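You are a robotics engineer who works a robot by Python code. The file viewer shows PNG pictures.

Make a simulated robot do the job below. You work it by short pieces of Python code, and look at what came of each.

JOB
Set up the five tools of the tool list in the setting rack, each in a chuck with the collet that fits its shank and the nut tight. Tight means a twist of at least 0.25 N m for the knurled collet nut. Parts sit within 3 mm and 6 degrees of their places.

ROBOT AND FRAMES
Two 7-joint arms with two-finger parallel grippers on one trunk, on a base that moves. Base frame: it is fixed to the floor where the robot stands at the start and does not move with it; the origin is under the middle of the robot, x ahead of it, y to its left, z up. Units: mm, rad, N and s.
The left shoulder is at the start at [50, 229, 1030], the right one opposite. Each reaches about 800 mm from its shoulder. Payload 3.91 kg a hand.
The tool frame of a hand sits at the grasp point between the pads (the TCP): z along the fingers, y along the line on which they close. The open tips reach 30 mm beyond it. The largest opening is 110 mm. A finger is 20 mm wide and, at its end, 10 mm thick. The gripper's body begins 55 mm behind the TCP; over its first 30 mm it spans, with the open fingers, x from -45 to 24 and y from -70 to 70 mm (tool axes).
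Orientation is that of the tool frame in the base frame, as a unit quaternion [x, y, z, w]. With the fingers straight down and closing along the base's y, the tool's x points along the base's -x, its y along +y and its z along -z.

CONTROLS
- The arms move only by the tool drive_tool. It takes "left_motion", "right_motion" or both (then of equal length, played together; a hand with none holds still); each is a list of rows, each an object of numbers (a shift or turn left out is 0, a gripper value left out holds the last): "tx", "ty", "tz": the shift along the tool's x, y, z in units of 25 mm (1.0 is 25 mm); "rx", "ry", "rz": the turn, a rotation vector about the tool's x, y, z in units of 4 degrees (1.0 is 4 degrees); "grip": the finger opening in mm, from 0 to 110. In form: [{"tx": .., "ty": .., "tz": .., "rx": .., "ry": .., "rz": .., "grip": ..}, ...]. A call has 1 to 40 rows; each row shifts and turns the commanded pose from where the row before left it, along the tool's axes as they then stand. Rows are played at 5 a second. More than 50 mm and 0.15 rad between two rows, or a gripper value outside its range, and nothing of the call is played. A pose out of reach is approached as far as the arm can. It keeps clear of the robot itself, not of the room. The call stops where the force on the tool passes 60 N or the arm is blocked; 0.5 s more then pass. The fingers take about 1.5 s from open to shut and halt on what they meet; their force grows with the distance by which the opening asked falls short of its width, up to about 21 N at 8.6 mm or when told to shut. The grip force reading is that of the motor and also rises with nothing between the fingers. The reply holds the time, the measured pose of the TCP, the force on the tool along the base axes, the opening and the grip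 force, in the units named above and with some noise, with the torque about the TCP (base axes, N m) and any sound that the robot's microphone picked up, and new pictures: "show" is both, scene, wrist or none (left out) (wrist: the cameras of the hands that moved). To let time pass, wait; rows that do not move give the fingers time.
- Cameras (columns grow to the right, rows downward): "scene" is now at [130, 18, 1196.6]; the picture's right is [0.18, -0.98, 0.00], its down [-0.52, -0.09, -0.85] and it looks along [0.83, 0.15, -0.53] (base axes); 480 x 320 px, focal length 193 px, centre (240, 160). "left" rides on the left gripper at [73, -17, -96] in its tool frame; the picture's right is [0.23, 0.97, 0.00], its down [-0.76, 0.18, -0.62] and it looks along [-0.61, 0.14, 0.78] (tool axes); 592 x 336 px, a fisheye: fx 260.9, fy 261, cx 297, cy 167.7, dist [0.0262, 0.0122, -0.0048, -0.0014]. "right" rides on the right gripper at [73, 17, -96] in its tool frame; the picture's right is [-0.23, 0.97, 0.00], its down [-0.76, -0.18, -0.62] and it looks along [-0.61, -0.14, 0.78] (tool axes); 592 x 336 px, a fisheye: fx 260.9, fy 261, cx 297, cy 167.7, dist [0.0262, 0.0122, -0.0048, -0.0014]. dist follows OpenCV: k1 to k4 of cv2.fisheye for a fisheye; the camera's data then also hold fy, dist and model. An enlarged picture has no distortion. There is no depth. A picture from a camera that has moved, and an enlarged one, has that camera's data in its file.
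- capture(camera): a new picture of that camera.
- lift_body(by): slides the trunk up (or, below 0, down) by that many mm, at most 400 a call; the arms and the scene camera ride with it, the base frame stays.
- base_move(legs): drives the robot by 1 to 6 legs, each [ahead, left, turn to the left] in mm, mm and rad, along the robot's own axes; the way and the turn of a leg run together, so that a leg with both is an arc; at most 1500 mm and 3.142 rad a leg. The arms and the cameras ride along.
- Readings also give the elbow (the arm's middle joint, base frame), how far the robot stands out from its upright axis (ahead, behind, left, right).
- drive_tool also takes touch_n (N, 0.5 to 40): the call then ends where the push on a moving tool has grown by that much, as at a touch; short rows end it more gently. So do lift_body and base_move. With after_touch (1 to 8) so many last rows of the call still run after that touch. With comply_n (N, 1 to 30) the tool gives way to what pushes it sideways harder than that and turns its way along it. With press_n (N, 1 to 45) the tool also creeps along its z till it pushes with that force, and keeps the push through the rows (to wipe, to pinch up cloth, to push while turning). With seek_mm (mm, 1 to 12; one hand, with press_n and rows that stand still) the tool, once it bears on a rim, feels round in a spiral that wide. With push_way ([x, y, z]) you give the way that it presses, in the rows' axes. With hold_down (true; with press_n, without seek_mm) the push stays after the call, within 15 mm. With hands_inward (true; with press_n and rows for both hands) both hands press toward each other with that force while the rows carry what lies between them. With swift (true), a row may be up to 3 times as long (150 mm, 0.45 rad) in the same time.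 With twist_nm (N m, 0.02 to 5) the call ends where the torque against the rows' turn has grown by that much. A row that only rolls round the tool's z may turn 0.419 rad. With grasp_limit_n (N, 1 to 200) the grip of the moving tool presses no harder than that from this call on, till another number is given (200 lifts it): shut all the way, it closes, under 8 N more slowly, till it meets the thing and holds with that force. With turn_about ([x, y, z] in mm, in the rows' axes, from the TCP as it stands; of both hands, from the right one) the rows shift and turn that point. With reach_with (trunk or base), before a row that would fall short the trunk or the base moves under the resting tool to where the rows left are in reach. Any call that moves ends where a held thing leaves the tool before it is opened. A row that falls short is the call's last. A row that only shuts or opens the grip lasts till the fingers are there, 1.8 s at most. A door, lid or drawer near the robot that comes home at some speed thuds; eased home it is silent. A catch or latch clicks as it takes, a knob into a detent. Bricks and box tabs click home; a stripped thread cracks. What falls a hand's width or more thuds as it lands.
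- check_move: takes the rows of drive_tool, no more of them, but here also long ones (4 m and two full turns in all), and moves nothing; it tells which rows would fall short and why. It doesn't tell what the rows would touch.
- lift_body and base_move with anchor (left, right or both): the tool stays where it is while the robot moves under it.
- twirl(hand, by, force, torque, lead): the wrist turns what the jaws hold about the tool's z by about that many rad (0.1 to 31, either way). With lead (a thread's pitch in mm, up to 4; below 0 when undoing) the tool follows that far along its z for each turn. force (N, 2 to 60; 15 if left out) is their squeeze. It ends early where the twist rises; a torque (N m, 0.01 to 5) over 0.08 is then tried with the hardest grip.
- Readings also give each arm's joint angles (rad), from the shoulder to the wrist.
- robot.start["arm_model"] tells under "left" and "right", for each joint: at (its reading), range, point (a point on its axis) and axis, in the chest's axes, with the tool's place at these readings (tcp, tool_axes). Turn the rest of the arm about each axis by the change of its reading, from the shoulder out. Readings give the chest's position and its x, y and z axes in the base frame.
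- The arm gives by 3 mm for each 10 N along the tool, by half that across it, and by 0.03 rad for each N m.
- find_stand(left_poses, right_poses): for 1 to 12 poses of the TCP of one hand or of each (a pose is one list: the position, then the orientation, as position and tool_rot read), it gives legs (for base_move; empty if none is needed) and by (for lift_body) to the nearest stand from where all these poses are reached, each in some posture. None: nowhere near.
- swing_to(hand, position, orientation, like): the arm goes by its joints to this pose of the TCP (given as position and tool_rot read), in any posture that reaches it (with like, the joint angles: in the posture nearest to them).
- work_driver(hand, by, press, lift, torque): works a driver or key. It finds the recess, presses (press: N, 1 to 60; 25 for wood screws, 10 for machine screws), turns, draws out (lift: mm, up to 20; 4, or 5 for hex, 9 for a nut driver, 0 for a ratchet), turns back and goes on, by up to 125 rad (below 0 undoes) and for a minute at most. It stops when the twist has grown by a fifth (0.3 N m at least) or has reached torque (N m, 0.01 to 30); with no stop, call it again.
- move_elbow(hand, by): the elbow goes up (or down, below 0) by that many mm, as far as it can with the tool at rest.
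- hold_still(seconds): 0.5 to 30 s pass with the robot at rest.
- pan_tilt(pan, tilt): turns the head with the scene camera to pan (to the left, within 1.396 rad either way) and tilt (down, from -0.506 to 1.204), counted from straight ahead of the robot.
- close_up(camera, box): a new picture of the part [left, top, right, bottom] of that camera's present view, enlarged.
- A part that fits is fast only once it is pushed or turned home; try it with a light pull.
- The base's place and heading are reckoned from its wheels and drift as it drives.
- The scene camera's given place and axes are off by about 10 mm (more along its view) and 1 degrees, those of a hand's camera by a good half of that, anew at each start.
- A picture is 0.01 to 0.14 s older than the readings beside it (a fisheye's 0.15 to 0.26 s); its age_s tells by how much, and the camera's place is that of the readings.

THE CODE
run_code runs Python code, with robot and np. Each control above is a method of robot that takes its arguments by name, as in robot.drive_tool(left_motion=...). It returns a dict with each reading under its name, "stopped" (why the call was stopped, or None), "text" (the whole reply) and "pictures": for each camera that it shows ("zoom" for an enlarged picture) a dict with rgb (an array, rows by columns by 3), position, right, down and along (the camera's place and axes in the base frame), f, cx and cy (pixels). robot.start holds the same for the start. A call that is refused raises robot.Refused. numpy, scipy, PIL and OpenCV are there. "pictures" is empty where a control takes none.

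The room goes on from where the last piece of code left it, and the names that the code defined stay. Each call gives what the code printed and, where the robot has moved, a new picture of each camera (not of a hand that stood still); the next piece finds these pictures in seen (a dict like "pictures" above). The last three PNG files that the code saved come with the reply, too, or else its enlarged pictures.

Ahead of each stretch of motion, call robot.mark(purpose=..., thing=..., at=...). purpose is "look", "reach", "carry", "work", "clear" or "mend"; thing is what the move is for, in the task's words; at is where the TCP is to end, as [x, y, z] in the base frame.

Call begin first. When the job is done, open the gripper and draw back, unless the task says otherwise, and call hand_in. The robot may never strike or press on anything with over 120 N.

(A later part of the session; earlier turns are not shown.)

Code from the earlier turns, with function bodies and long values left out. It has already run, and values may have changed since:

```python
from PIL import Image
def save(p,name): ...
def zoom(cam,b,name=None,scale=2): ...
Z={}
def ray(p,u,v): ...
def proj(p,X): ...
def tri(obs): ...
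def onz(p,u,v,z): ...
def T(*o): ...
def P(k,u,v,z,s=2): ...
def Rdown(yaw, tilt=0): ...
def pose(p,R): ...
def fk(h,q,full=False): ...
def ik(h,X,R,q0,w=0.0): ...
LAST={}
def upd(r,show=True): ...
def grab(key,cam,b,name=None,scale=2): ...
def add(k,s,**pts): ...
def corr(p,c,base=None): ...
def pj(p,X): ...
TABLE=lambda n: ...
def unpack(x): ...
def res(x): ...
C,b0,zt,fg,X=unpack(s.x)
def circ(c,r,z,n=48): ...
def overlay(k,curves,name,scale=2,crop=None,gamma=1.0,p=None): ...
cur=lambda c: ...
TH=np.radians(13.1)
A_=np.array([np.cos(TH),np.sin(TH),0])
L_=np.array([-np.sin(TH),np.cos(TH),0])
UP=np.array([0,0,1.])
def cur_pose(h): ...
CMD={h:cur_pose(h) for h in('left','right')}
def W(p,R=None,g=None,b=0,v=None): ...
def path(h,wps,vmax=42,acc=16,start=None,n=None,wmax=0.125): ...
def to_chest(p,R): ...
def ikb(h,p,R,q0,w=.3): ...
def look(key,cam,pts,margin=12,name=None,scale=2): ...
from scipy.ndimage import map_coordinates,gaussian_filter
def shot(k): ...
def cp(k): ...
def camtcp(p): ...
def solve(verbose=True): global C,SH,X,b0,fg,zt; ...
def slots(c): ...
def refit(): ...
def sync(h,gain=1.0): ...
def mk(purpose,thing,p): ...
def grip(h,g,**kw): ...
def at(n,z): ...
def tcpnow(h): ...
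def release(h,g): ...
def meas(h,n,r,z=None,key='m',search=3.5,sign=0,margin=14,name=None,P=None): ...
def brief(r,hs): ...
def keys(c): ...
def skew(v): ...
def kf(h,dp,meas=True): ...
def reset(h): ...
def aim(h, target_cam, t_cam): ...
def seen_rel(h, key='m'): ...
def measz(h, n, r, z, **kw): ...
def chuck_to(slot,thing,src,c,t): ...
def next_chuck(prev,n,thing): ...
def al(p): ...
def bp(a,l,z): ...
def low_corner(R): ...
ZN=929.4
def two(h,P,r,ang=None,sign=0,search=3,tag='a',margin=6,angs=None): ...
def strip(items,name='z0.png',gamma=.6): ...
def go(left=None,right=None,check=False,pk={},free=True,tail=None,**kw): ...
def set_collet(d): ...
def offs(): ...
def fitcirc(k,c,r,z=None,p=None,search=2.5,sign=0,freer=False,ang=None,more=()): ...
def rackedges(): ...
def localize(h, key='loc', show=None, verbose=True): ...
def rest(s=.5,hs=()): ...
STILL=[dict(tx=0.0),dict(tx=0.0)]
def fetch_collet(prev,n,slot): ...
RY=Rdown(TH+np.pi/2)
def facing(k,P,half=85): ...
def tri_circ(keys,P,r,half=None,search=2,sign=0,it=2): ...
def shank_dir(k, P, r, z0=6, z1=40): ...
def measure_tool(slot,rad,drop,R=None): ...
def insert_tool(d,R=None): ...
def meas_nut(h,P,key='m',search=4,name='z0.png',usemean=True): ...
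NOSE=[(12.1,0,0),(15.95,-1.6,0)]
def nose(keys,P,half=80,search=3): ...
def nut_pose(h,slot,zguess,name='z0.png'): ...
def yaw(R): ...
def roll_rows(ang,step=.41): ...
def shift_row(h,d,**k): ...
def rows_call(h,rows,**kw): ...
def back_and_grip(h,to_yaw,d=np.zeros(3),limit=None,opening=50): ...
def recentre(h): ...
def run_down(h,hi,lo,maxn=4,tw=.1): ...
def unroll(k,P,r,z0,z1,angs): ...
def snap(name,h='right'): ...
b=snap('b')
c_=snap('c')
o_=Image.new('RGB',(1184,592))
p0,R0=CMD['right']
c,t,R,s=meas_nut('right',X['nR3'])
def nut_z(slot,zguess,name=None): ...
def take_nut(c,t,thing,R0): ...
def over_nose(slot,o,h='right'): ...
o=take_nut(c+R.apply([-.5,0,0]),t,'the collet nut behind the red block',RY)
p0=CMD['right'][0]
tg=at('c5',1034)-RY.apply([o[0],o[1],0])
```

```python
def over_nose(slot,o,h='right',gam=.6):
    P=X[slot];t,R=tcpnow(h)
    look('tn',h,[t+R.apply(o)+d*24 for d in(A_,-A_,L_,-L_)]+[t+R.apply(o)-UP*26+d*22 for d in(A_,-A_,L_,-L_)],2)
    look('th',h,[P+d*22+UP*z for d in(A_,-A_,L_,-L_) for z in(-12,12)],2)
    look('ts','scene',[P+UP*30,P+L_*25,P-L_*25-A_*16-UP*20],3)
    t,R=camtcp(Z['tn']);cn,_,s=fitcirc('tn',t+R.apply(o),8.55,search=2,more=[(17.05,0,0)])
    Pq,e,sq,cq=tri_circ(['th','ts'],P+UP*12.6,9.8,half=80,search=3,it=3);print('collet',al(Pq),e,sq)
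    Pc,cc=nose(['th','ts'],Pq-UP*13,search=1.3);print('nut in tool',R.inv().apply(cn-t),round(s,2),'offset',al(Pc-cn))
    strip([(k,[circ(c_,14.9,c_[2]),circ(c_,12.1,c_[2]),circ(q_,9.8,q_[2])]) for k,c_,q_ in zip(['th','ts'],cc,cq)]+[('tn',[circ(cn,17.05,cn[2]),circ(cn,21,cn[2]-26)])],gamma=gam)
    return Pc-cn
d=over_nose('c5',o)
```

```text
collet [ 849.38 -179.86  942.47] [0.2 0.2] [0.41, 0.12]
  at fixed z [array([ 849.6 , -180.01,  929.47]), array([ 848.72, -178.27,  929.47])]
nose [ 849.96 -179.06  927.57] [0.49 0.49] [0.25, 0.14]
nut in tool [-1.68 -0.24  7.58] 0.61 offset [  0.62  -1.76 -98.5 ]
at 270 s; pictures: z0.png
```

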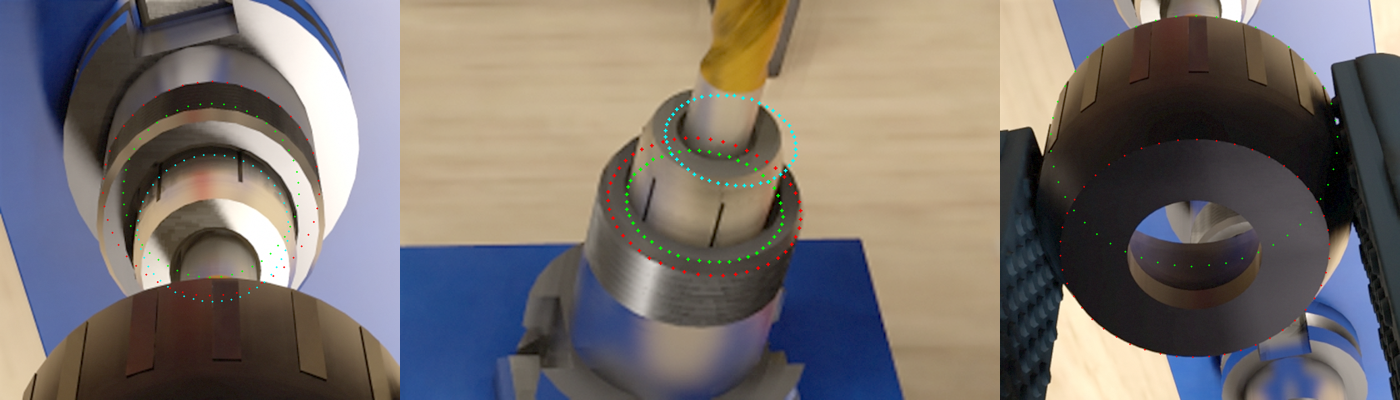

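```python
def over_nose(slot,o,h='right',gam=.6):
    P=X[slot];t,R=tcpnow(h)
    look('tn',h,[t+R.apply(o)+d*24 for d in(A_,-A_,L_,-L_)]+[t+R.apply(o)-UP*26+d*22 for d in(A_,-A_,L_,-L_)],2)
    look('th',h,[P+d*24+UP*z for d in(A_,-A_,L_,-L_) for z in(-12,12)],2)
    look('ts','scene',[P+UP*30,P+L_*25,P-L_*25-A_*16-UP*20],3)
    t,R=camtcp(Z['tn']);cn,_,s=fitcirc('tn',t+R.apply(o),8.55,search=2,more=[(17.05,0,0)])
    more=NOSE+[(9.8,12.6,0),(15.95,-13.5,0)]
    cc=[fitcirc(k,P,14.9,search=7 if k=='th' else 2.5,ang=facing(k,P,80),more=more) for k in('th','ts')]
    print('fixed z',[(al(c[0]),round(c[2],2)) for c in cc]);cc=[c[0] for c in cc]
    Pc,e=tri([(cp(k),*pj(cp(k),c)) for k,c in zip(('th','ts'),cc)])
    print('tri',al(Pc),e,'nut in tool',R.inv().apply(cn-t),round(s,2),'tcp cam',al(t),'read',al(cur_pose(h)[0]),'offset',al(cc[0]-cn))
    strip([(k,[circ(c_,14.9,c_[2]),circ(c_,12.1,c_[2]),circ(c_,9.8,c_[2]+12.6),circ(c_,15.95,c_[2]-13.5)]) for k,c_ in zip(['th','ts'],cc)]+[('tn',[circ(cn,17.05,cn[2]),circ(cn,21,cn[2]-26)])],gamma=gam)
    return cc[0]-cn
d=over_nose('c5',o)
rest(.5,['right'])
d=over_nose('c5',o)
```

```text
fixed z [(array([ 850.71, -175.11,  929.4 ]), 0.51), (array([ 851.57, -178.23,  929.4 ]), 0.29)]
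tri [ 849.95 -176.81  931.86] [0.88 0.88] nut in tool [-1.68 -0.24  7.58] 0.61 tcp cam [ 849.1  -178.98 1033.66] read [ 848.36 -179.66 1034.1 ] offset [  1.37   2.19 -96.68]
r [ 867.2   17.1 1034.3] err [-1.94 -0.13  0.36] rot [-0.14  0.04  0.1 ] F [0.1, -0.3, -1.4] T [0.0, 0.01, 0.0] gap 41.1 21.1 t 270.6
fixed z [(array([ 850.43, -175.19,  929.4 ]), 0.51), (array([ 851.5 , -178.32,  929.4 ]), 0.29)]
tri [ 849.71 -176.9   931.98] [0.82 0.82] nut in tool [-1.68 -0.24  7.58] 0.62 tcp cam [ 849.25 -179.22 1033.96] read [ 848.51 -179.9  1034.3 ] offset [  0.94   2.34 -96.98]
at 271 s; pictures: scene, z0.png
```

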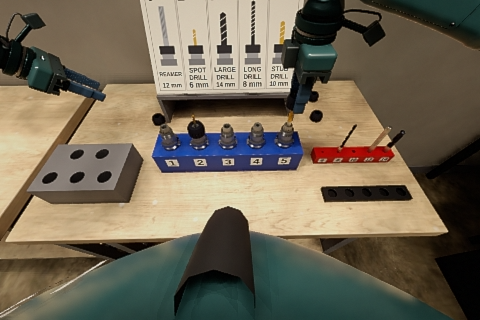

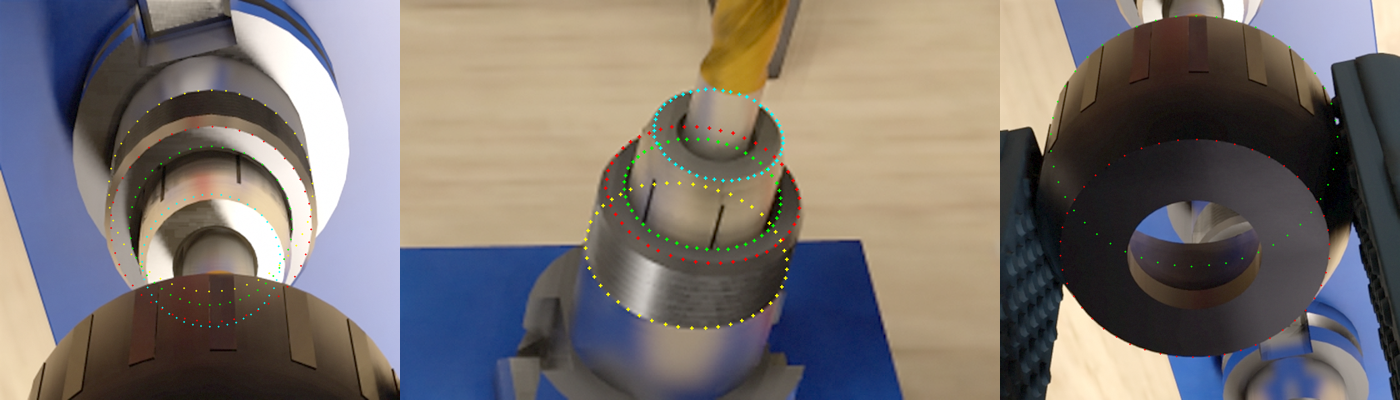

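```python
def lower_nut(d,R0,h='right',clear=14):
    z0=cur_pose(h)[0][2];zn=z0+d[2]+26.0;tg=aim(h,np.r_[d[:2],0],np.zeros(3))
    if z0-zn>30:
        go(**{h:[W(np.r_[tg[:2],z0-clear],R0,b=5,v=12),W(np.r_[tg[:2],zn+8],R0,v=16)]})
        r=go(**{h:[W(np.r_[tg[:2],zn-12],R0,v=3)]},touch_n=5,free=False)
    else:
        r=go(**{h:[W(np.r_[tg[:2],zn+7],R0,b=2,v=4),W(np.r_[tg[:2],zn-12],R0,v=3)]},touch_n=5,free=False)
    ov=zn-r[h+'_position'][2];print('overlap',ov);return ov,zn
ov,zn=lower_nut(d,RY)
look('ts','scene',[X['c5']+UP*50,X['c5']+L_*28,X['c5']-L_*28-A_*16-UP*40],3)
t,R=tcpnow('right');cn=t+R.apply(o)
overlay('ts',[circ(cn,21,cn[2]-26),circ(X['c5'],15.95,ZN-13.5)],'z0.png',2,gamma=.5)
```

```text
r [869.3  19.8 971.2] err [ 0.75  0.14 -0.12] rot [-0.16 -0.02  0.14] F [0.1, -0.1, -1.3] T [0.01, 0.0, -0.01] gap 41.1 21.3 t 272.1
r [868.9  19.9 963.7] err [ 0.35  0.24 12.38] rot [-0.16 -0.02  0.14] F [0.9, 0.5, 0.5] T [-0.01, 0.02, 0.03] gap 41.1 20.4 t 273.6
    ["stopped in row 5 (right hand): the force on the tool changed by as much as was asked; the commanded pose now lies on the row's line, as far along as the tool got"]
overlap -0.37627719584077113
at 274 s; pictures: scene, right, z0.png
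```

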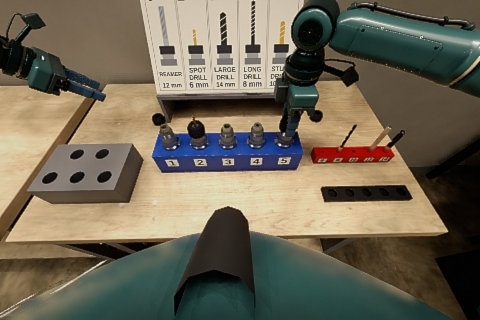

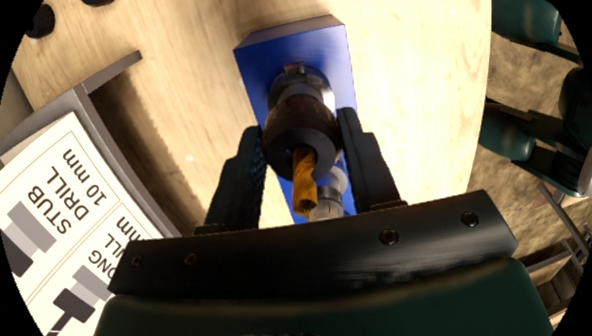

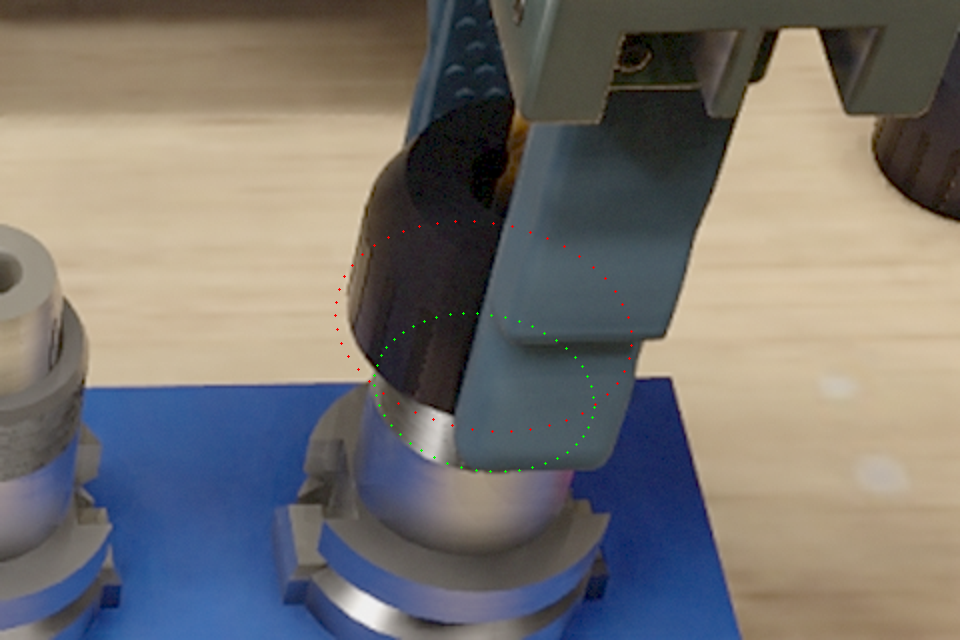

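```python
mk('work','the collet nut of the stub drill',cur_pose('right')[0]-UP*10)
print(LAST['right_joint angles'])
dd=RY.apply([-1.0,0,0])
r=rows_call('right',[dict(grip=51)]+[shift_row('right',dd,grip=51)]+roll_rows(-np.radians(80))+STILL)
zt5=nut_z('c5',952,'z0.png')
```

```text
[1.504, 0.576, -1.478, 1.712, 1.518, -1.635, -0.461]
r [869.2  21.2 963.4] err [ 0.78  0.55 -0.33] rot [ 0.02 -0.12 -0.02] F [-0.2, -0.1, 0.3] T [-0.03, 0.0, 0.0] gap 51.0 0.0 t 275.7
    yaw -190.0 q [1.494, 0.574, -1.482, 1.714, 1.511, -1.627, -1.855] elbow [ 700.1  -437.77 1139.2 ]
c5 nut top 950.7 side 0.28 score 0.27
at 276 s; pictures: scene, right, z0.png
```

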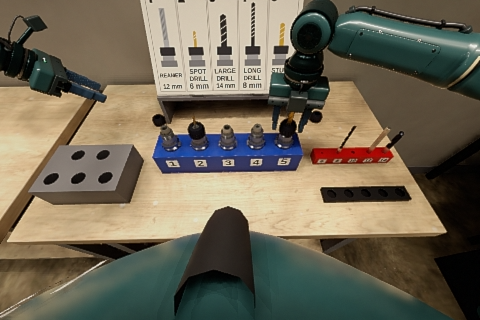

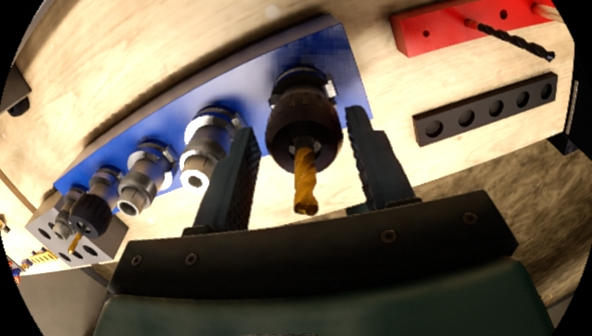

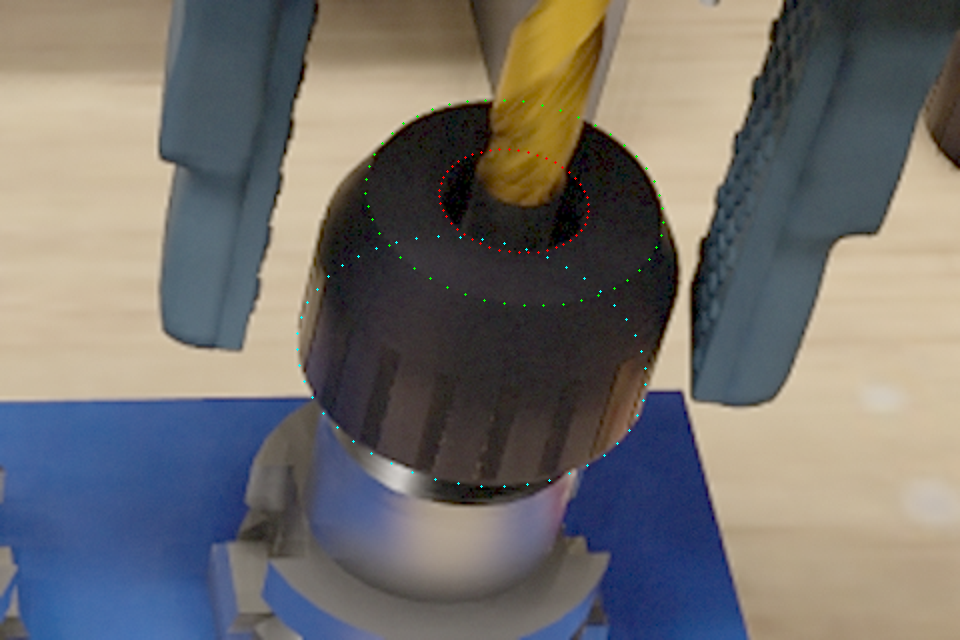

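```python
def centre_on(h,slot,ztop,name=None):
    c,t,R,s=meas_nut(h,at(slot,ztop),name=name,search=5);print('tcp z',cur_pose(h)[0][2])
    return aim(h,c+UP*6.3,t)-CMD[h][0]
def first_stroke(h,dd,hi,lo,tw=.1):
    rows_call(h,[shift_row(h,dd/2),shift_row(h,dd/2),dict(grip=0)],grasp_limit_n=9)
    return rows_call(h,[shift_row(h,recentre(h)-UP*.8)]+roll_rows(np.radians(hi-lo),.3),twist_nm=tw)
def recentre(h): F=np.array(LAST[h+'_force']);return np.r_[np.clip(F[:2]*.15,-1.2,1.2),0]
dd=centre_on('right','c5',950.7,'z0.png');print(al(dd))
r=first_stroke('right',dd,170,-90)
if not r['stopped']: r=run_down('right',170,-90,maxn=2)
nut_z('c5',948,'z1.png')
```

```text
nut d [-1.94  0.91  0.  ] score 0.56 in tool [-1.28  1.5  12.88]
tcp z 963.4
[-1.07 -1.07 -6.75]
r [867.6  19.9 955.8] err [-0.03  0.53 -1.18] rot [ 0.02 -0.12 -0.02] F [-0.5, -0.5, -0.1] T [0.01, -0.02, 0.03] gap 40.5 8.5 t 277.5
    yaw -190.0 q [1.484, 0.579, -1.487, 1.717, 1.501, -1.616, -1.854] elbow [ 698.72 -437.96 1136.7 ]
r [868.9  20.  956.1] err [ 1.35  0.71 -0.08] rot [-0.07  0.07 -0.04] F [-0.5, -1.5, -2.5] T [-0.04, 0.01, 0.0] gap 40.5 8.5 t 282.0
    yaw -90.0 q [1.412, 0.569, -1.388, 1.712, 1.452, -1.689, 2.674] elbow [ 699.23 -433.56 1116.3 ]
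r [868.4  20.4 956.3] err [0.92 1.33 1.2 ] rot [-0.09 -0.24 -0.12] F [0.9, -2.4, 1.2] T [-0.09, -0.04, 0.01] gap 41.7 7.6 t 286.3
    yaw -190.1 q [1.487, 0.578, -1.492, 1.717, 1.503, -1.614, -1.852] elbow [ 699.79 -438.21 1133.9 ]
r [868.9  19.9 955.4] err [1.42 0.83 0.3 ] rot [ 0.02 -0.   -0.03] F [4.0, 1.5, -0.1] T [0.07, -0.13, 0.03] gap 41.7 9.0 t 289.9
    yaw -90.0 q [1.422, 0.572, -1.398, 1.719, 1.459, -1.679, 2.679] elbow [ 700.91 -434.26 1115.6 ]
r [868.4  20.  955.9] err [0.32 0.71 1.88] rot [ 0.02 -0.23 -0.01] F [-0.5, -0.8, 1.7] T [-0.05, 0.03, 0.03] gap 41.7 8.0 t 294.8
    yaw -190.0 q [1.504, 0.581, -1.497, 1.721, 1.517, -1.614, -1.854] elbow [ 699.19 -436.84 1134.1 ]
r [869.1  19.4 954.1] err [1.02 0.11 0.08] rot [-0.22 -0.11 -0.03] F [0.2, -2.7, 4.0] T [-0.05, 0.03, 0.07] gap 41.6 7.6 t 298.4
    yaw -90.0 q [1.415, 0.569, -1.398, 1.714, 1.449, -1.681, 2.679] elbow [ 697.9  -435.31 1114.1 ]
turned 519.9240838982939
c5 nut top 946.94 side 0.12 score 0.13
at 298 s; pictures: scene, right, z0.png, z1.png
```

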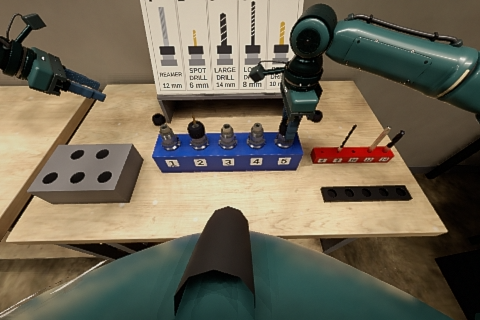

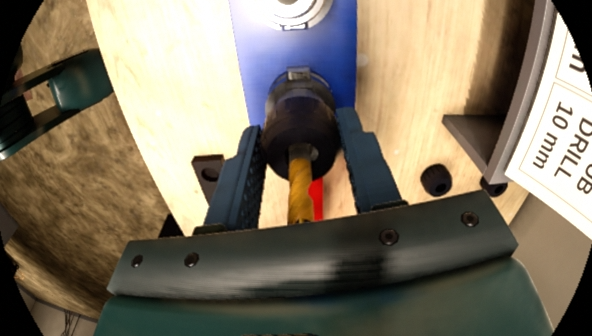

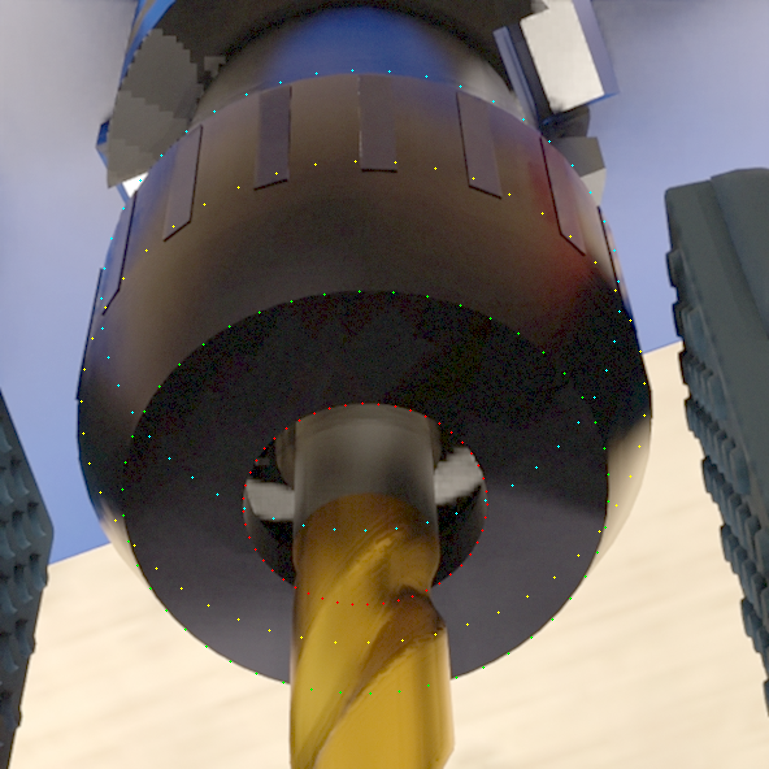

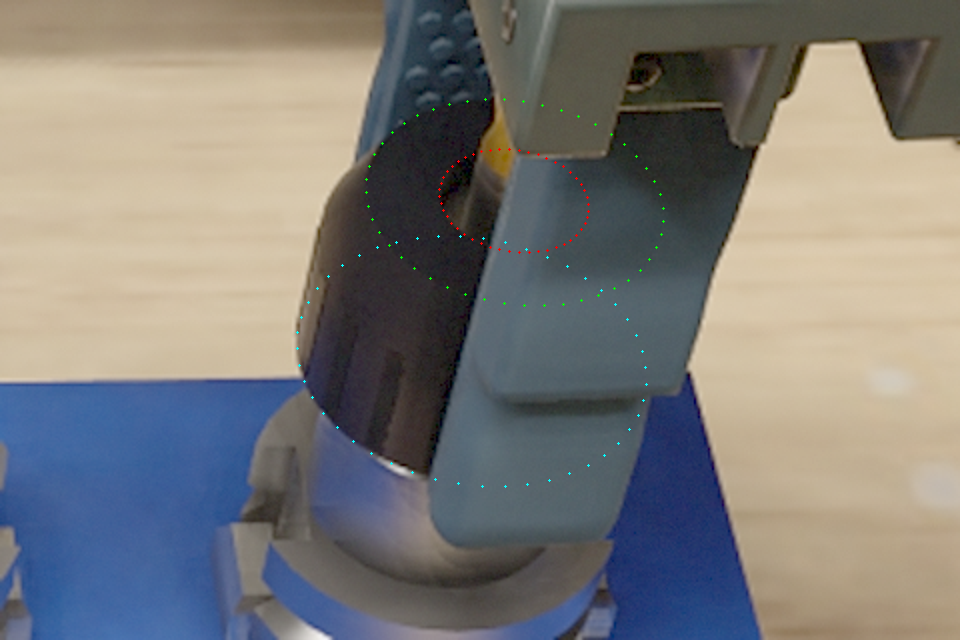

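```python
def run_down(h,hi,lo,maxn=4,tw=.1,limit=9):
    tot=0
    for i in range(maxn):
        back_and_grip(h,hi,recentre(h)-UP*np.clip(1.5*(hi-lo)/360-LAST[h+'_force'][2]*.2,-1,2),limit=limit)
        y0=yaw(cur_pose(h)[1]);r=rows_call(h,roll_rows(np.radians(hi-lo),.3),twist_nm=tw);tot+=(y0-yaw(cur_pose(h)[1]))%360
        if r['stopped']: break
    print('turned',tot);return r
r=run_down('right',170,-90,maxn=3,limit=200)
```

```text
r [869.5  19.7 954. ] err [1.39 0.81 0.27] rot [ 0.02 -0.12  0.34] F [-0.8, 0.6, 0.1] T [-0.07, 0.0, -0.03] gap 40.5 20.8 t 302.3
    yaw -189.7 q [1.492, 0.579, -1.494, 1.716, 1.508, -1.614, -1.861] elbow [ 696.78 -434.84 1130.1 ]
r [868.3  20.8 952.4] err [ 0.19  1.91 -1.33] rot [ 0.11 -0.07  0.22] F [0.5, 0.8, 0.4] T [0.02, -0.02, -0.02] gap 40.5 21.3 t 306.5
    yaw -89.8 q [1.415, 0.572, -1.403, 1.716, 1.452, -1.67, 2.674] elbow [ 696.88 -438.36 1117.2 ]
r [868.5  20.3 954.4] err [0.32 1.29 1.67] rot [-0.1   0.11  0.34] F [-2.3, 0.0, 2.6] T [0.0, 0.01, -0.05] gap 41.3 20.8 t 311.6
    yaw -189.7 q [1.506, 0.578, -1.51, 1.712, 1.522, -1.607, -1.862] elbow [ 700.37 -436.6  1136.  ]
r [868.6  20.5 954.2] err [0. 0. 0.] rot [0. 0. 0.] F [-0.8, 0.2, 0.1] T [0.05, -0.01, -0.1] gap 41.3 21.2 t 312.9
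    ['stopped in row 5 (right hand): the torque grew by the amount asked; the commanded pose is now the measured one']
    yaw 124.3 q [1.484, 0.578, -1.484, 1.714, 1.506, -1.621, -1.061] elbow [ 699.25 -436.14 1130.3 ]
turned 306.10872812886726
at 313 s; pictures: scene, right
```

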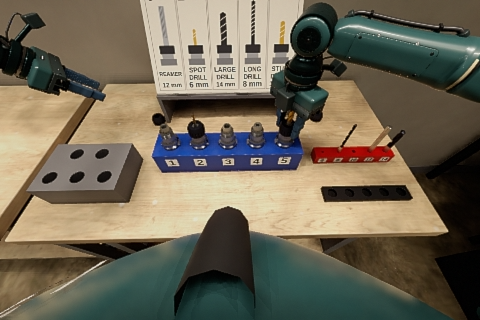

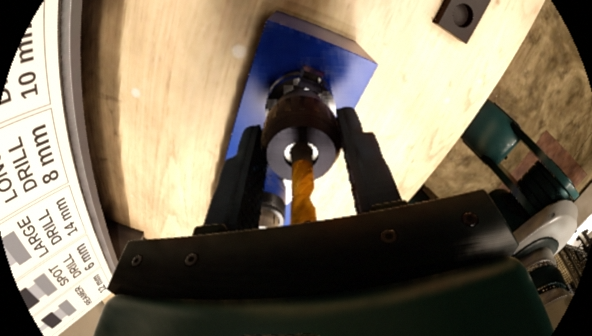

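```python
r=rows_call('right',roll_rows(np.radians(70),.13)+STILL+STILL[:1],twist_nm=.6)
```

```text
r [868.8  20.4 954.2] err [ 0.2 -0.1  0. ] rot [ 0.07 -0.15  0.54] F [0.5, -0.2, 0.5] T [-0.07, -0.09, 0.14] gap 40.2 18.6 t 317.0
    yaw 54.9 q [1.492, 0.579, -1.482, 1.716, 1.513, -1.627, 0.152] elbow [ 699.68 -434.28 1129.6 ]
at 317 s; pictures: scene, right
```

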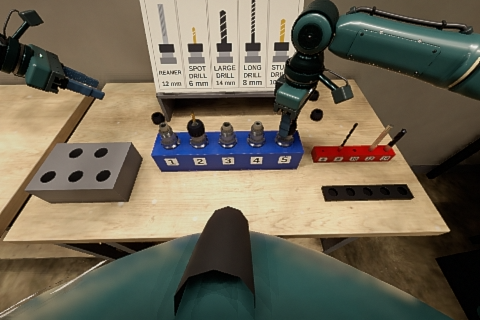

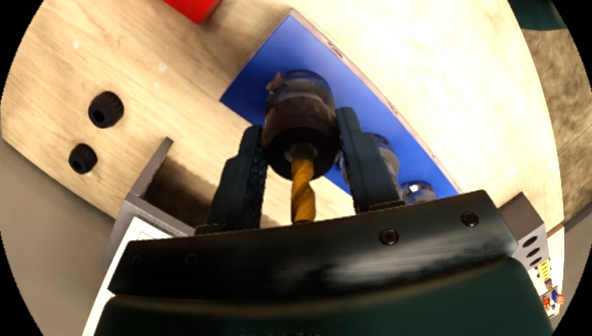

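```python
r=rows_call('right',roll_rows(np.radians(55),.13)+STILL+STILL[:1],twist_nm=.55)
```

```text
r [867.7  19.9 953.6] err [-0.9 -0.6 -0.6] rot [ 0.07 -0.15  0.89] F [0.9, 0.2, 0.4] T [0.04, -0.02, 0.2] gap 40.2 18.8 t 320.9
    yaw 0.2 q [1.485, 0.578, -1.463, 1.714, 1.508, -1.641, 1.107] elbow [ 696.58 -436.13 1123.2 ]
at 321 s; pictures: scene, right
```

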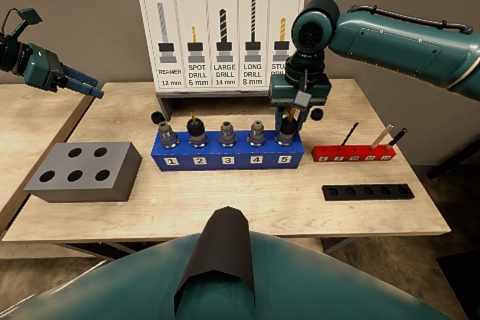

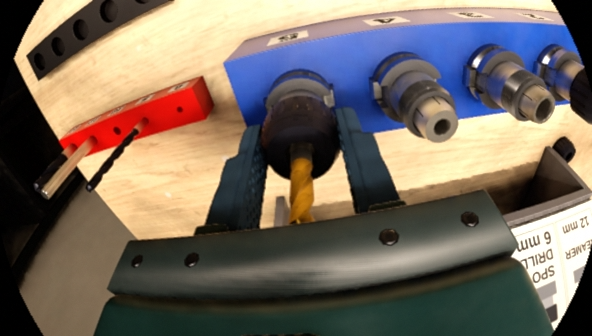

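```python
def pair(a,b,name='z0.png'):
    o_=Image.new('RGB',(1184,592));o_.paste(a,(0,0));o_.paste(b,(592,0));o_.save(name)
a=snap('a')
r=rows_call('right',roll_rows(np.radians(40),.1)+STILL+STILL[:1])
b=snap('b');pair(a,b)
```

```text
r [868.2  19.4 953.6] err [-0.4 -1.1 -0.6] rot [ 0.09 -0.04  0.96] F [0.5, -1.1, 0.3] T [-0.02, 0.04, 0.28] gap 41.1 20.3 t 323.0
    yaw -39.7 q [1.464, 0.578, -1.445, 1.712, 1.492, -1.649, 1.798] elbow [ 698.69 -437.65 1120.4 ]
at 323 s; pictures: scene, right, z0.png
```

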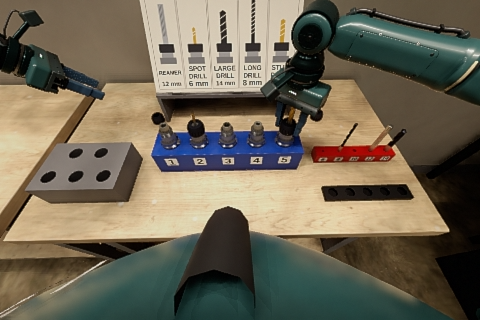

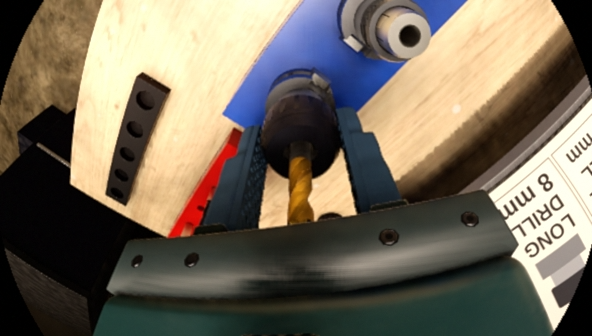

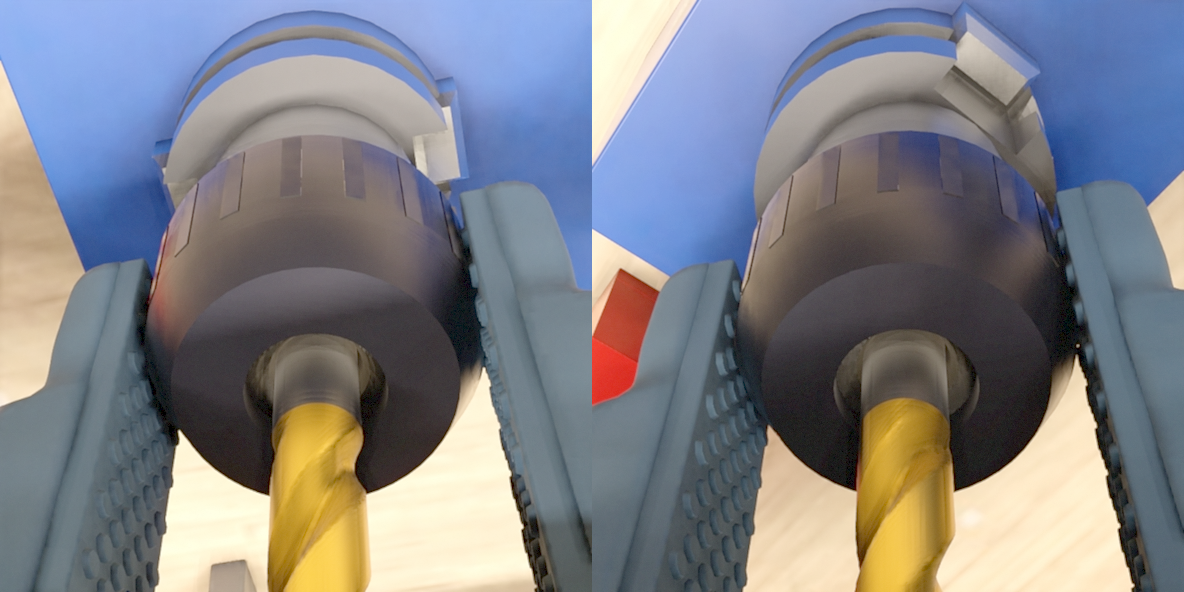

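```python
def knurl(h='right',dz=(-24,-14)):
    t,R=tcpnow(h);look('g',h,[t+R.apply([x,y,z]) for x in(-20,22) for y in(-28,28) for z in(6,45)],2)
    t,R=camtcp(Z['g']);c,_,s=fitcirc('g',np.r_[t[:2],946+(t[2]-cur_pose(h)[0][2])/2],8.55,search=3,more=[(17.05,0,0)])
    d=cp('g')['position']-c;a0=np.arctan2(d[1],d[0]);angs=a0+np.radians(np.linspace(-50,50,400))
    v=unroll('g',c,21.1,c[2]+dz[0],c[2]+dz[1],angs);v=np.log(v+8);v=v-gaussian_filter(v,30)
    return angs,v,Image.fromarray((255*(Z['g']['rgb']/255.)**.5).astype('uint8'))
ims=[];prof=[]
an,v,im=knurl();ims.append(im);prof.append((an,v))
for i in range(4):
    r=rows_call('right',roll_rows(np.radians(7.5),.05)+STILL+STILL[:1])
    an,v,im=knurl();ims.append(im);prof.append((an,v))
o_=Image.new('RGB',(5*330,592))
for i,im in enumerate(ims): o_.paste(im.crop((150,0,480,592)),(330*i,0))
o_.save('z0.png')
```

```text
r [867.4  19.8 953.6] err [-1.2 -0.7 -0.6] rot [ 0.1  -0.04  0.87] F [-0.8, -0.7, 0.7] T [0.04, 0.01, 0.25] gap 41.3 20.7 t 324.3
    yaw -47.3 q [1.457, 0.576, -1.438, 1.714, 1.489, -1.655, 1.932] elbow [ 700.57 -437.06 1121.4 ]
r [867.4  19.8 953.6] err [-1.2 -0.7 -0.6] rot [ 0.11 -0.04  0.72] F [0.3, 0.2, -0.1] T [-0.01, -0.01, 0.19] gap 41.3 20.6 t 325.6
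    yaw -54.9 q [1.452, 0.576, -1.431, 1.716, 1.485, -1.658, 2.066] elbow [ 698.74 -436.53 1118.9 ]
r [868.2  20.1 953.2] err [-0.4 -0.4 -1. ] rot [ 0.07 -0.15  0.77] F [-0.8, -2.9, 0.3] T [0.03, -0.03, 0.11] gap 40.2 18.6 t 326.9
    yaw -62.4 q [1.447, 0.574, -1.424, 1.716, 1.48, -1.663, 2.197] elbow [ 699.24 -433.05 1117.8 ]
r [868.4  20.  953.2] err [-0.2 -0.5 -1. ] rot [ 0.07 -0.15  0.84] F [-0.5, -1.2, -0.5] T [-0.02, -0.06, 0.34] gap 40.9 20.1 t 328.2
    yaw -69.8 q [1.445, 0.574, -1.431, 1.714, 1.477, -1.656, 2.327] elbow [ 699.94 -436.71 1122.9 ]
at 328 s; pictures: scene, right, z0.png
```

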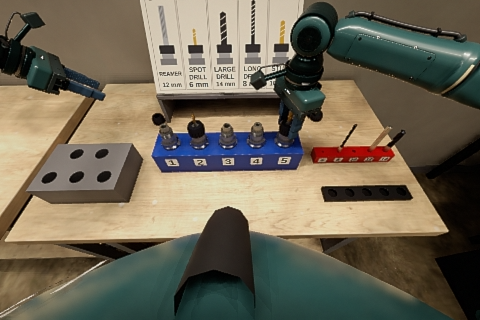

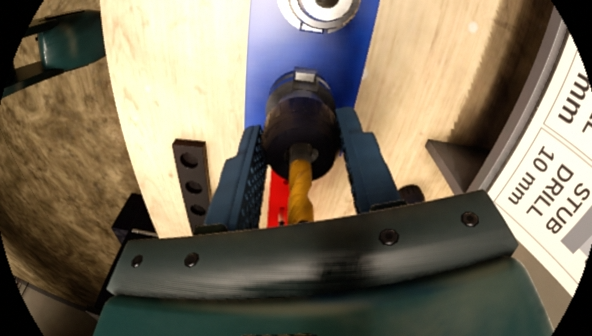

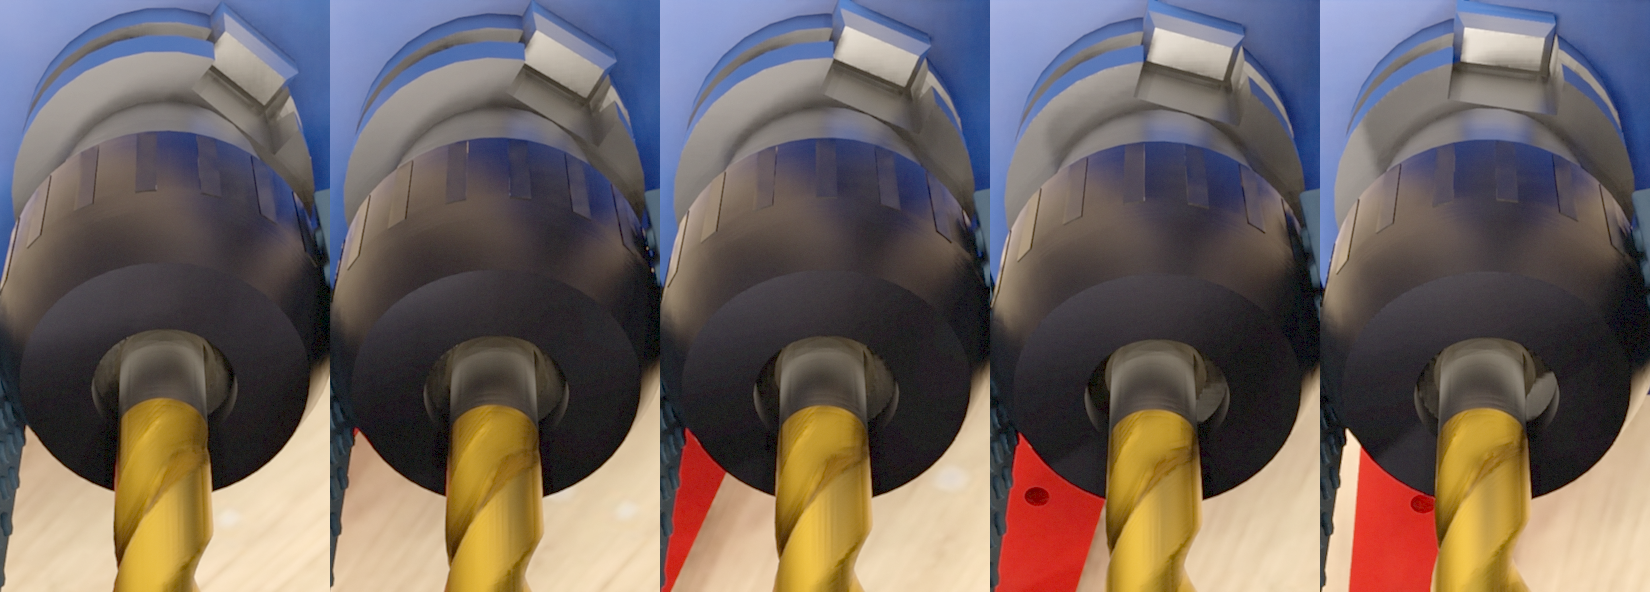

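```python
def lean_dir(R):
    u=-R.apply([0,0,1]);u[2]=0;return u/np.linalg.norm(u)
def lean_grasp(c,R,u): return np.r_[c[:2],c[2]-26.8+3.2]+lean_dir(R)*u-low_corner(R)
R2=Rdown(TH+np.radians(35),.4);p2=lean_grasp(X['nR2'],R2,5);print(al(p2))
p0,R0=CMD['right']
hov=p2-R2.apply([0,0,1])*12+UP*26
w=[W(p0+UP*76,R0,b=1,g=56),W(p0+UP*100,R0,b=20),W(bp(950,-345,1030),R2,b=50),W(hov,R2)]
go(right=w+[W(p2,R2)],check=True)
mk('clear','the collet nut of the stub drill',p0+UP*80);release('right',54)
mk('reach','the collet nut right of the stand',p2)
go(right=w,tail=STILL)
c,t,R,s=meas_nut('right',X['nR2'],search=6);print(al(np.array(LAST['right_elbow'])))
```

```text
[1021.78 -335.68  832.35]
26 every row is in reach
r [868.4  20.  953.3] err [-0.2 -0.5 -0.9] rot [ 0.17 -0.2   0.43] F [-0.7, 0.5, 0.5] T [-0.02, 0.0, 0.02] gap 54.0 0.0 t 328.8
r [1068.3  -99.3  868.7] err [ 0.15 -0.47 -0.7 ] rot [ 0.21 -0.    0.25] F [-0.2, 0.2, -0.5] T [-0.01, 0.0, 0.01] gap 55.8 0.1 t 334.1
nut d [0.37 1.35 0.  ] score 0.59 in tool [ 4.42  1.46 46.06]
[ 670.23 -465.52 1078.5 ]
at 334 s; pictures: scene, right, z0.png
```

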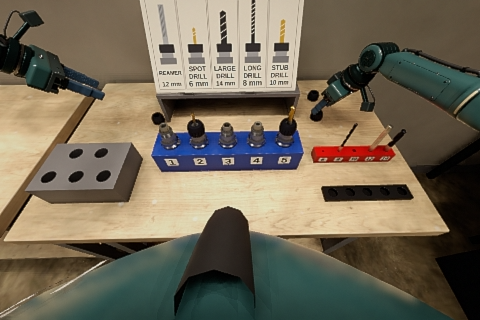

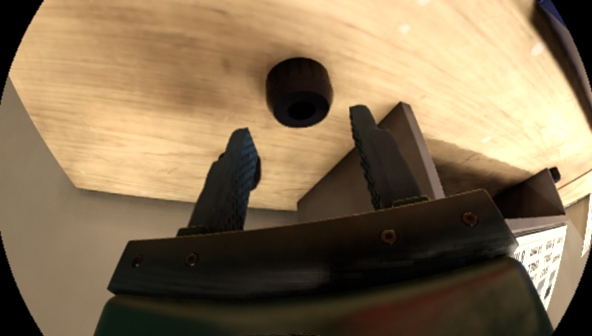

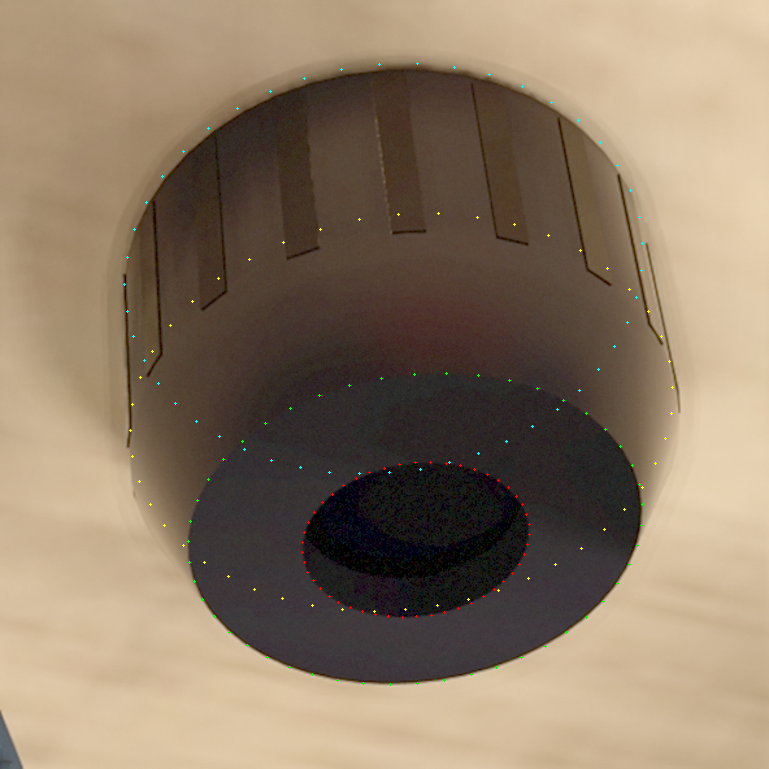

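```python
def fit_nut_z(key,P,zr=3,search=3):
    best=None
    for dz in np.arange(-zr,zr+.01,.5):
        o_,d_=ray(cp(key),*pj(cp(key),P));Q=o_+d_*(P[2]+dz-o_[2])/d_[2]
        c,_,s=fitcirc(key,Q,8.55,search=search,more=[(17.05,0,0)])
        if best is None or s>best[1]: best=(c,s,dz)
    return best
def take_lean(h,c,t,R0,u,thing):
    p=aim(h,lean_grasp(c,R0,u),t);mk('reach',thing,p)
    go(**{h:[W(p,R0,v=12)]},grasp_limit_n=200)
    r=grip(h,0);assert 39<r[h+'_finger_gap']<44
    rest(.5)
    c2,t,R,s=meas_nut(h,np.r_[c[:2],824.4],search=5);b=fit_nut_z('m',c2,search=1);print('by size',R.inv().apply(b[0]-t),b[1:])
    return R.inv().apply(c2-t),R.inv().apply(b[0]-t)
o,o_b=take_lean('right',c,t,R2,5,'the collet nut right of the stand')
```

```text
r [1072.   -93.1  830.8] err [ 0.66  0.11 -1.81] rot [ 0.21 -0.    0.25] F [-0.5, -0.2, 0.9] T [-0.04, 0.0, -0.02] gap 55.8 0.0 t 335.3
r [1072.   -93.1  830.8] err [ 0.48  0.02 -1.06] rot [ 0.13 -0.15  0.19] F [0.2, -0.6, 0.6] T [0.01, 0.01, -0.03] gap 40.7 20.4 t 336.4
nut d [0.33 0.33 0.  ] score 0.59 in tool [-4.91 -0.23  9.1 ]
by size [-4.91 -0.23  9.1 ] (0.5862582309236709, np.float64(0.0))
at 337 s; pictures: scene, right, z0.png
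```

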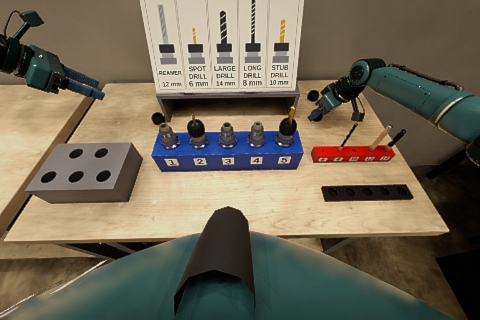

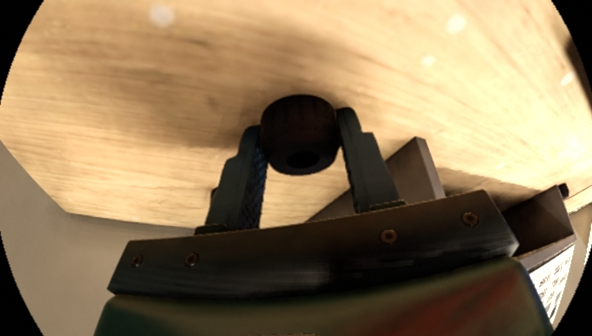

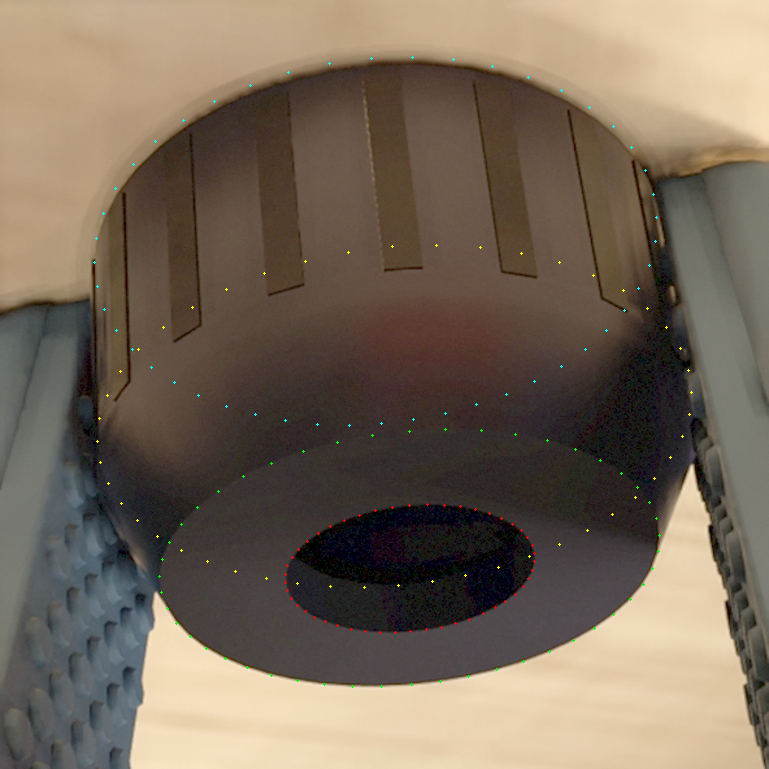

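```python
NM=NOSE+[(9.8,12.6,0),(15.95,-13.5,0)]
def over_nose2(slot,o,h='right',others=('scene',),gam=.6):
    P=X[slot];t,R=tcpnow(h);n0=t+R.apply(o)
    look('tn',h,[n0+d*24 for d in(A_,-A_,L_,-L_)]+[n0-UP*26+d*22 for d in(A_,-A_,L_,-L_)],2)
    look('th',h,[P+d*24+UP*z for d in(A_,-A_,L_,-L_) for z in(-14,14)],2)
    t,R=camtcp(Z['tn']);cn,_,s=fitcirc('tn',t+R.apply(o),8.55,search=2,more=[(17.05,0,0)])
    res=[];c0=fitcirc('th',P,14.9,search=6,ang=facing('th',P,80),more=NM)[0];o_,d_=ray(cp('th'),*pj(cp('th'),c0))
    for dz in np.arange(-4,4.01,.5):
        Q=o_+d_*(P[2]+dz-o_[2])/d_[2];c,_,sc=fitcirc('th',Q,14.9,search=.6,ang=facing('th',P,88),more=NM);res.append((sc,dz,c))
    sc,dz,cb=max(res,key=lambda v:v[0])
    print('nut in tool',R.inv().apply(cn-t),round(s,2),'| hand: fixed z',al(c0-cn),'by size',al(cb-cn),'dz',dz,round(sc,2))
    items=[('th',[circ(cb,14.9,cb[2]),circ(cb,12.1,cb[2]),circ(cb,9.8,cb[2]+12.6),circ(cb,15.95,cb[2]-13.5)]),('tn',[circ(cn,17.05,cn[2]),circ(cn,21,cn[2]-26.3)])]
    for cam in others:
        k='to'+cam;look(k,cam,[P+d*26+UP*z for d in(A_,-A_,L_,-L_) for z in(-16,cn[2]-P[2]+3)],2)
        c1,_,s1=fitcirc(k,P,14.9,search=5,ang=facing(k,P,80),more=NM)
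        c2,_,s2=fitcirc(k,cn-UP*26.3,20.9,search=5,ang=facing(k,cn,85));dv=c1-c2;v=cp(k)['position']-P;v[2]=0;v/=np.linalg.norm(v);sd=np.cross(UP,v)
        print(cam,'offset',al(dv),round(s1,2),round(s2,2),'sideways',round(float(dv@sd),2),'along',al(sd)[:2],'hand says',round(float((c0-cn)@sd),2),round(float((cb-cn)@sd),2))
        items.append((k,[circ(c1,14.9,c1[2]),circ(c2,20.9,c2[2]),circ(c1,9.8,c1[2]+12.6)]))
    strip(items,gamma=gam);return c0-cn,cb-cn
p0=CMD['right'][0];tg=at('c3',982)-R2.apply(o)
mk('carry','the collet nut for the large drill',tg-UP*27)
go(right=[W(np.r_[p0[:2],1046]-A_*40,R2,b=80),W(np.r_[tg[:2],1046],R2,b=40),W(tg,R2)],tail=STILL)
d1,d2=over_nose2('c3',o,others=('scene','left'))
```

```text
r [829.9 159.4 987.1] err [-0.24  0.18 -1.37] rot [ 0.13 -0.04  0.12] F [0.0, 0.1, -0.6] T [0.02, 0.03, 0.05] gap 40.7 20.5 t 341.0
nut in tool [-4.98 -0.23  9.13] 0.7 | hand: fixed z [ -1.29   1.08 -51.7 ] by size [ -0.66   1.49 -52.7 ] dz -1.0 0.37
scene offset [  0.22   1.86 -25.4 ] 0.37 0.55 sideways -1.84 along [ 0.08 -1.  ] hand says -1.19 -1.54
left offset [ -0.55   2.5  -25.4 ] 0.35 0.56 sideways 1.28 along [-0.95  0.3 ] hand says 1.56 1.08
at 341 s; pictures: scene, right, z0.png
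```

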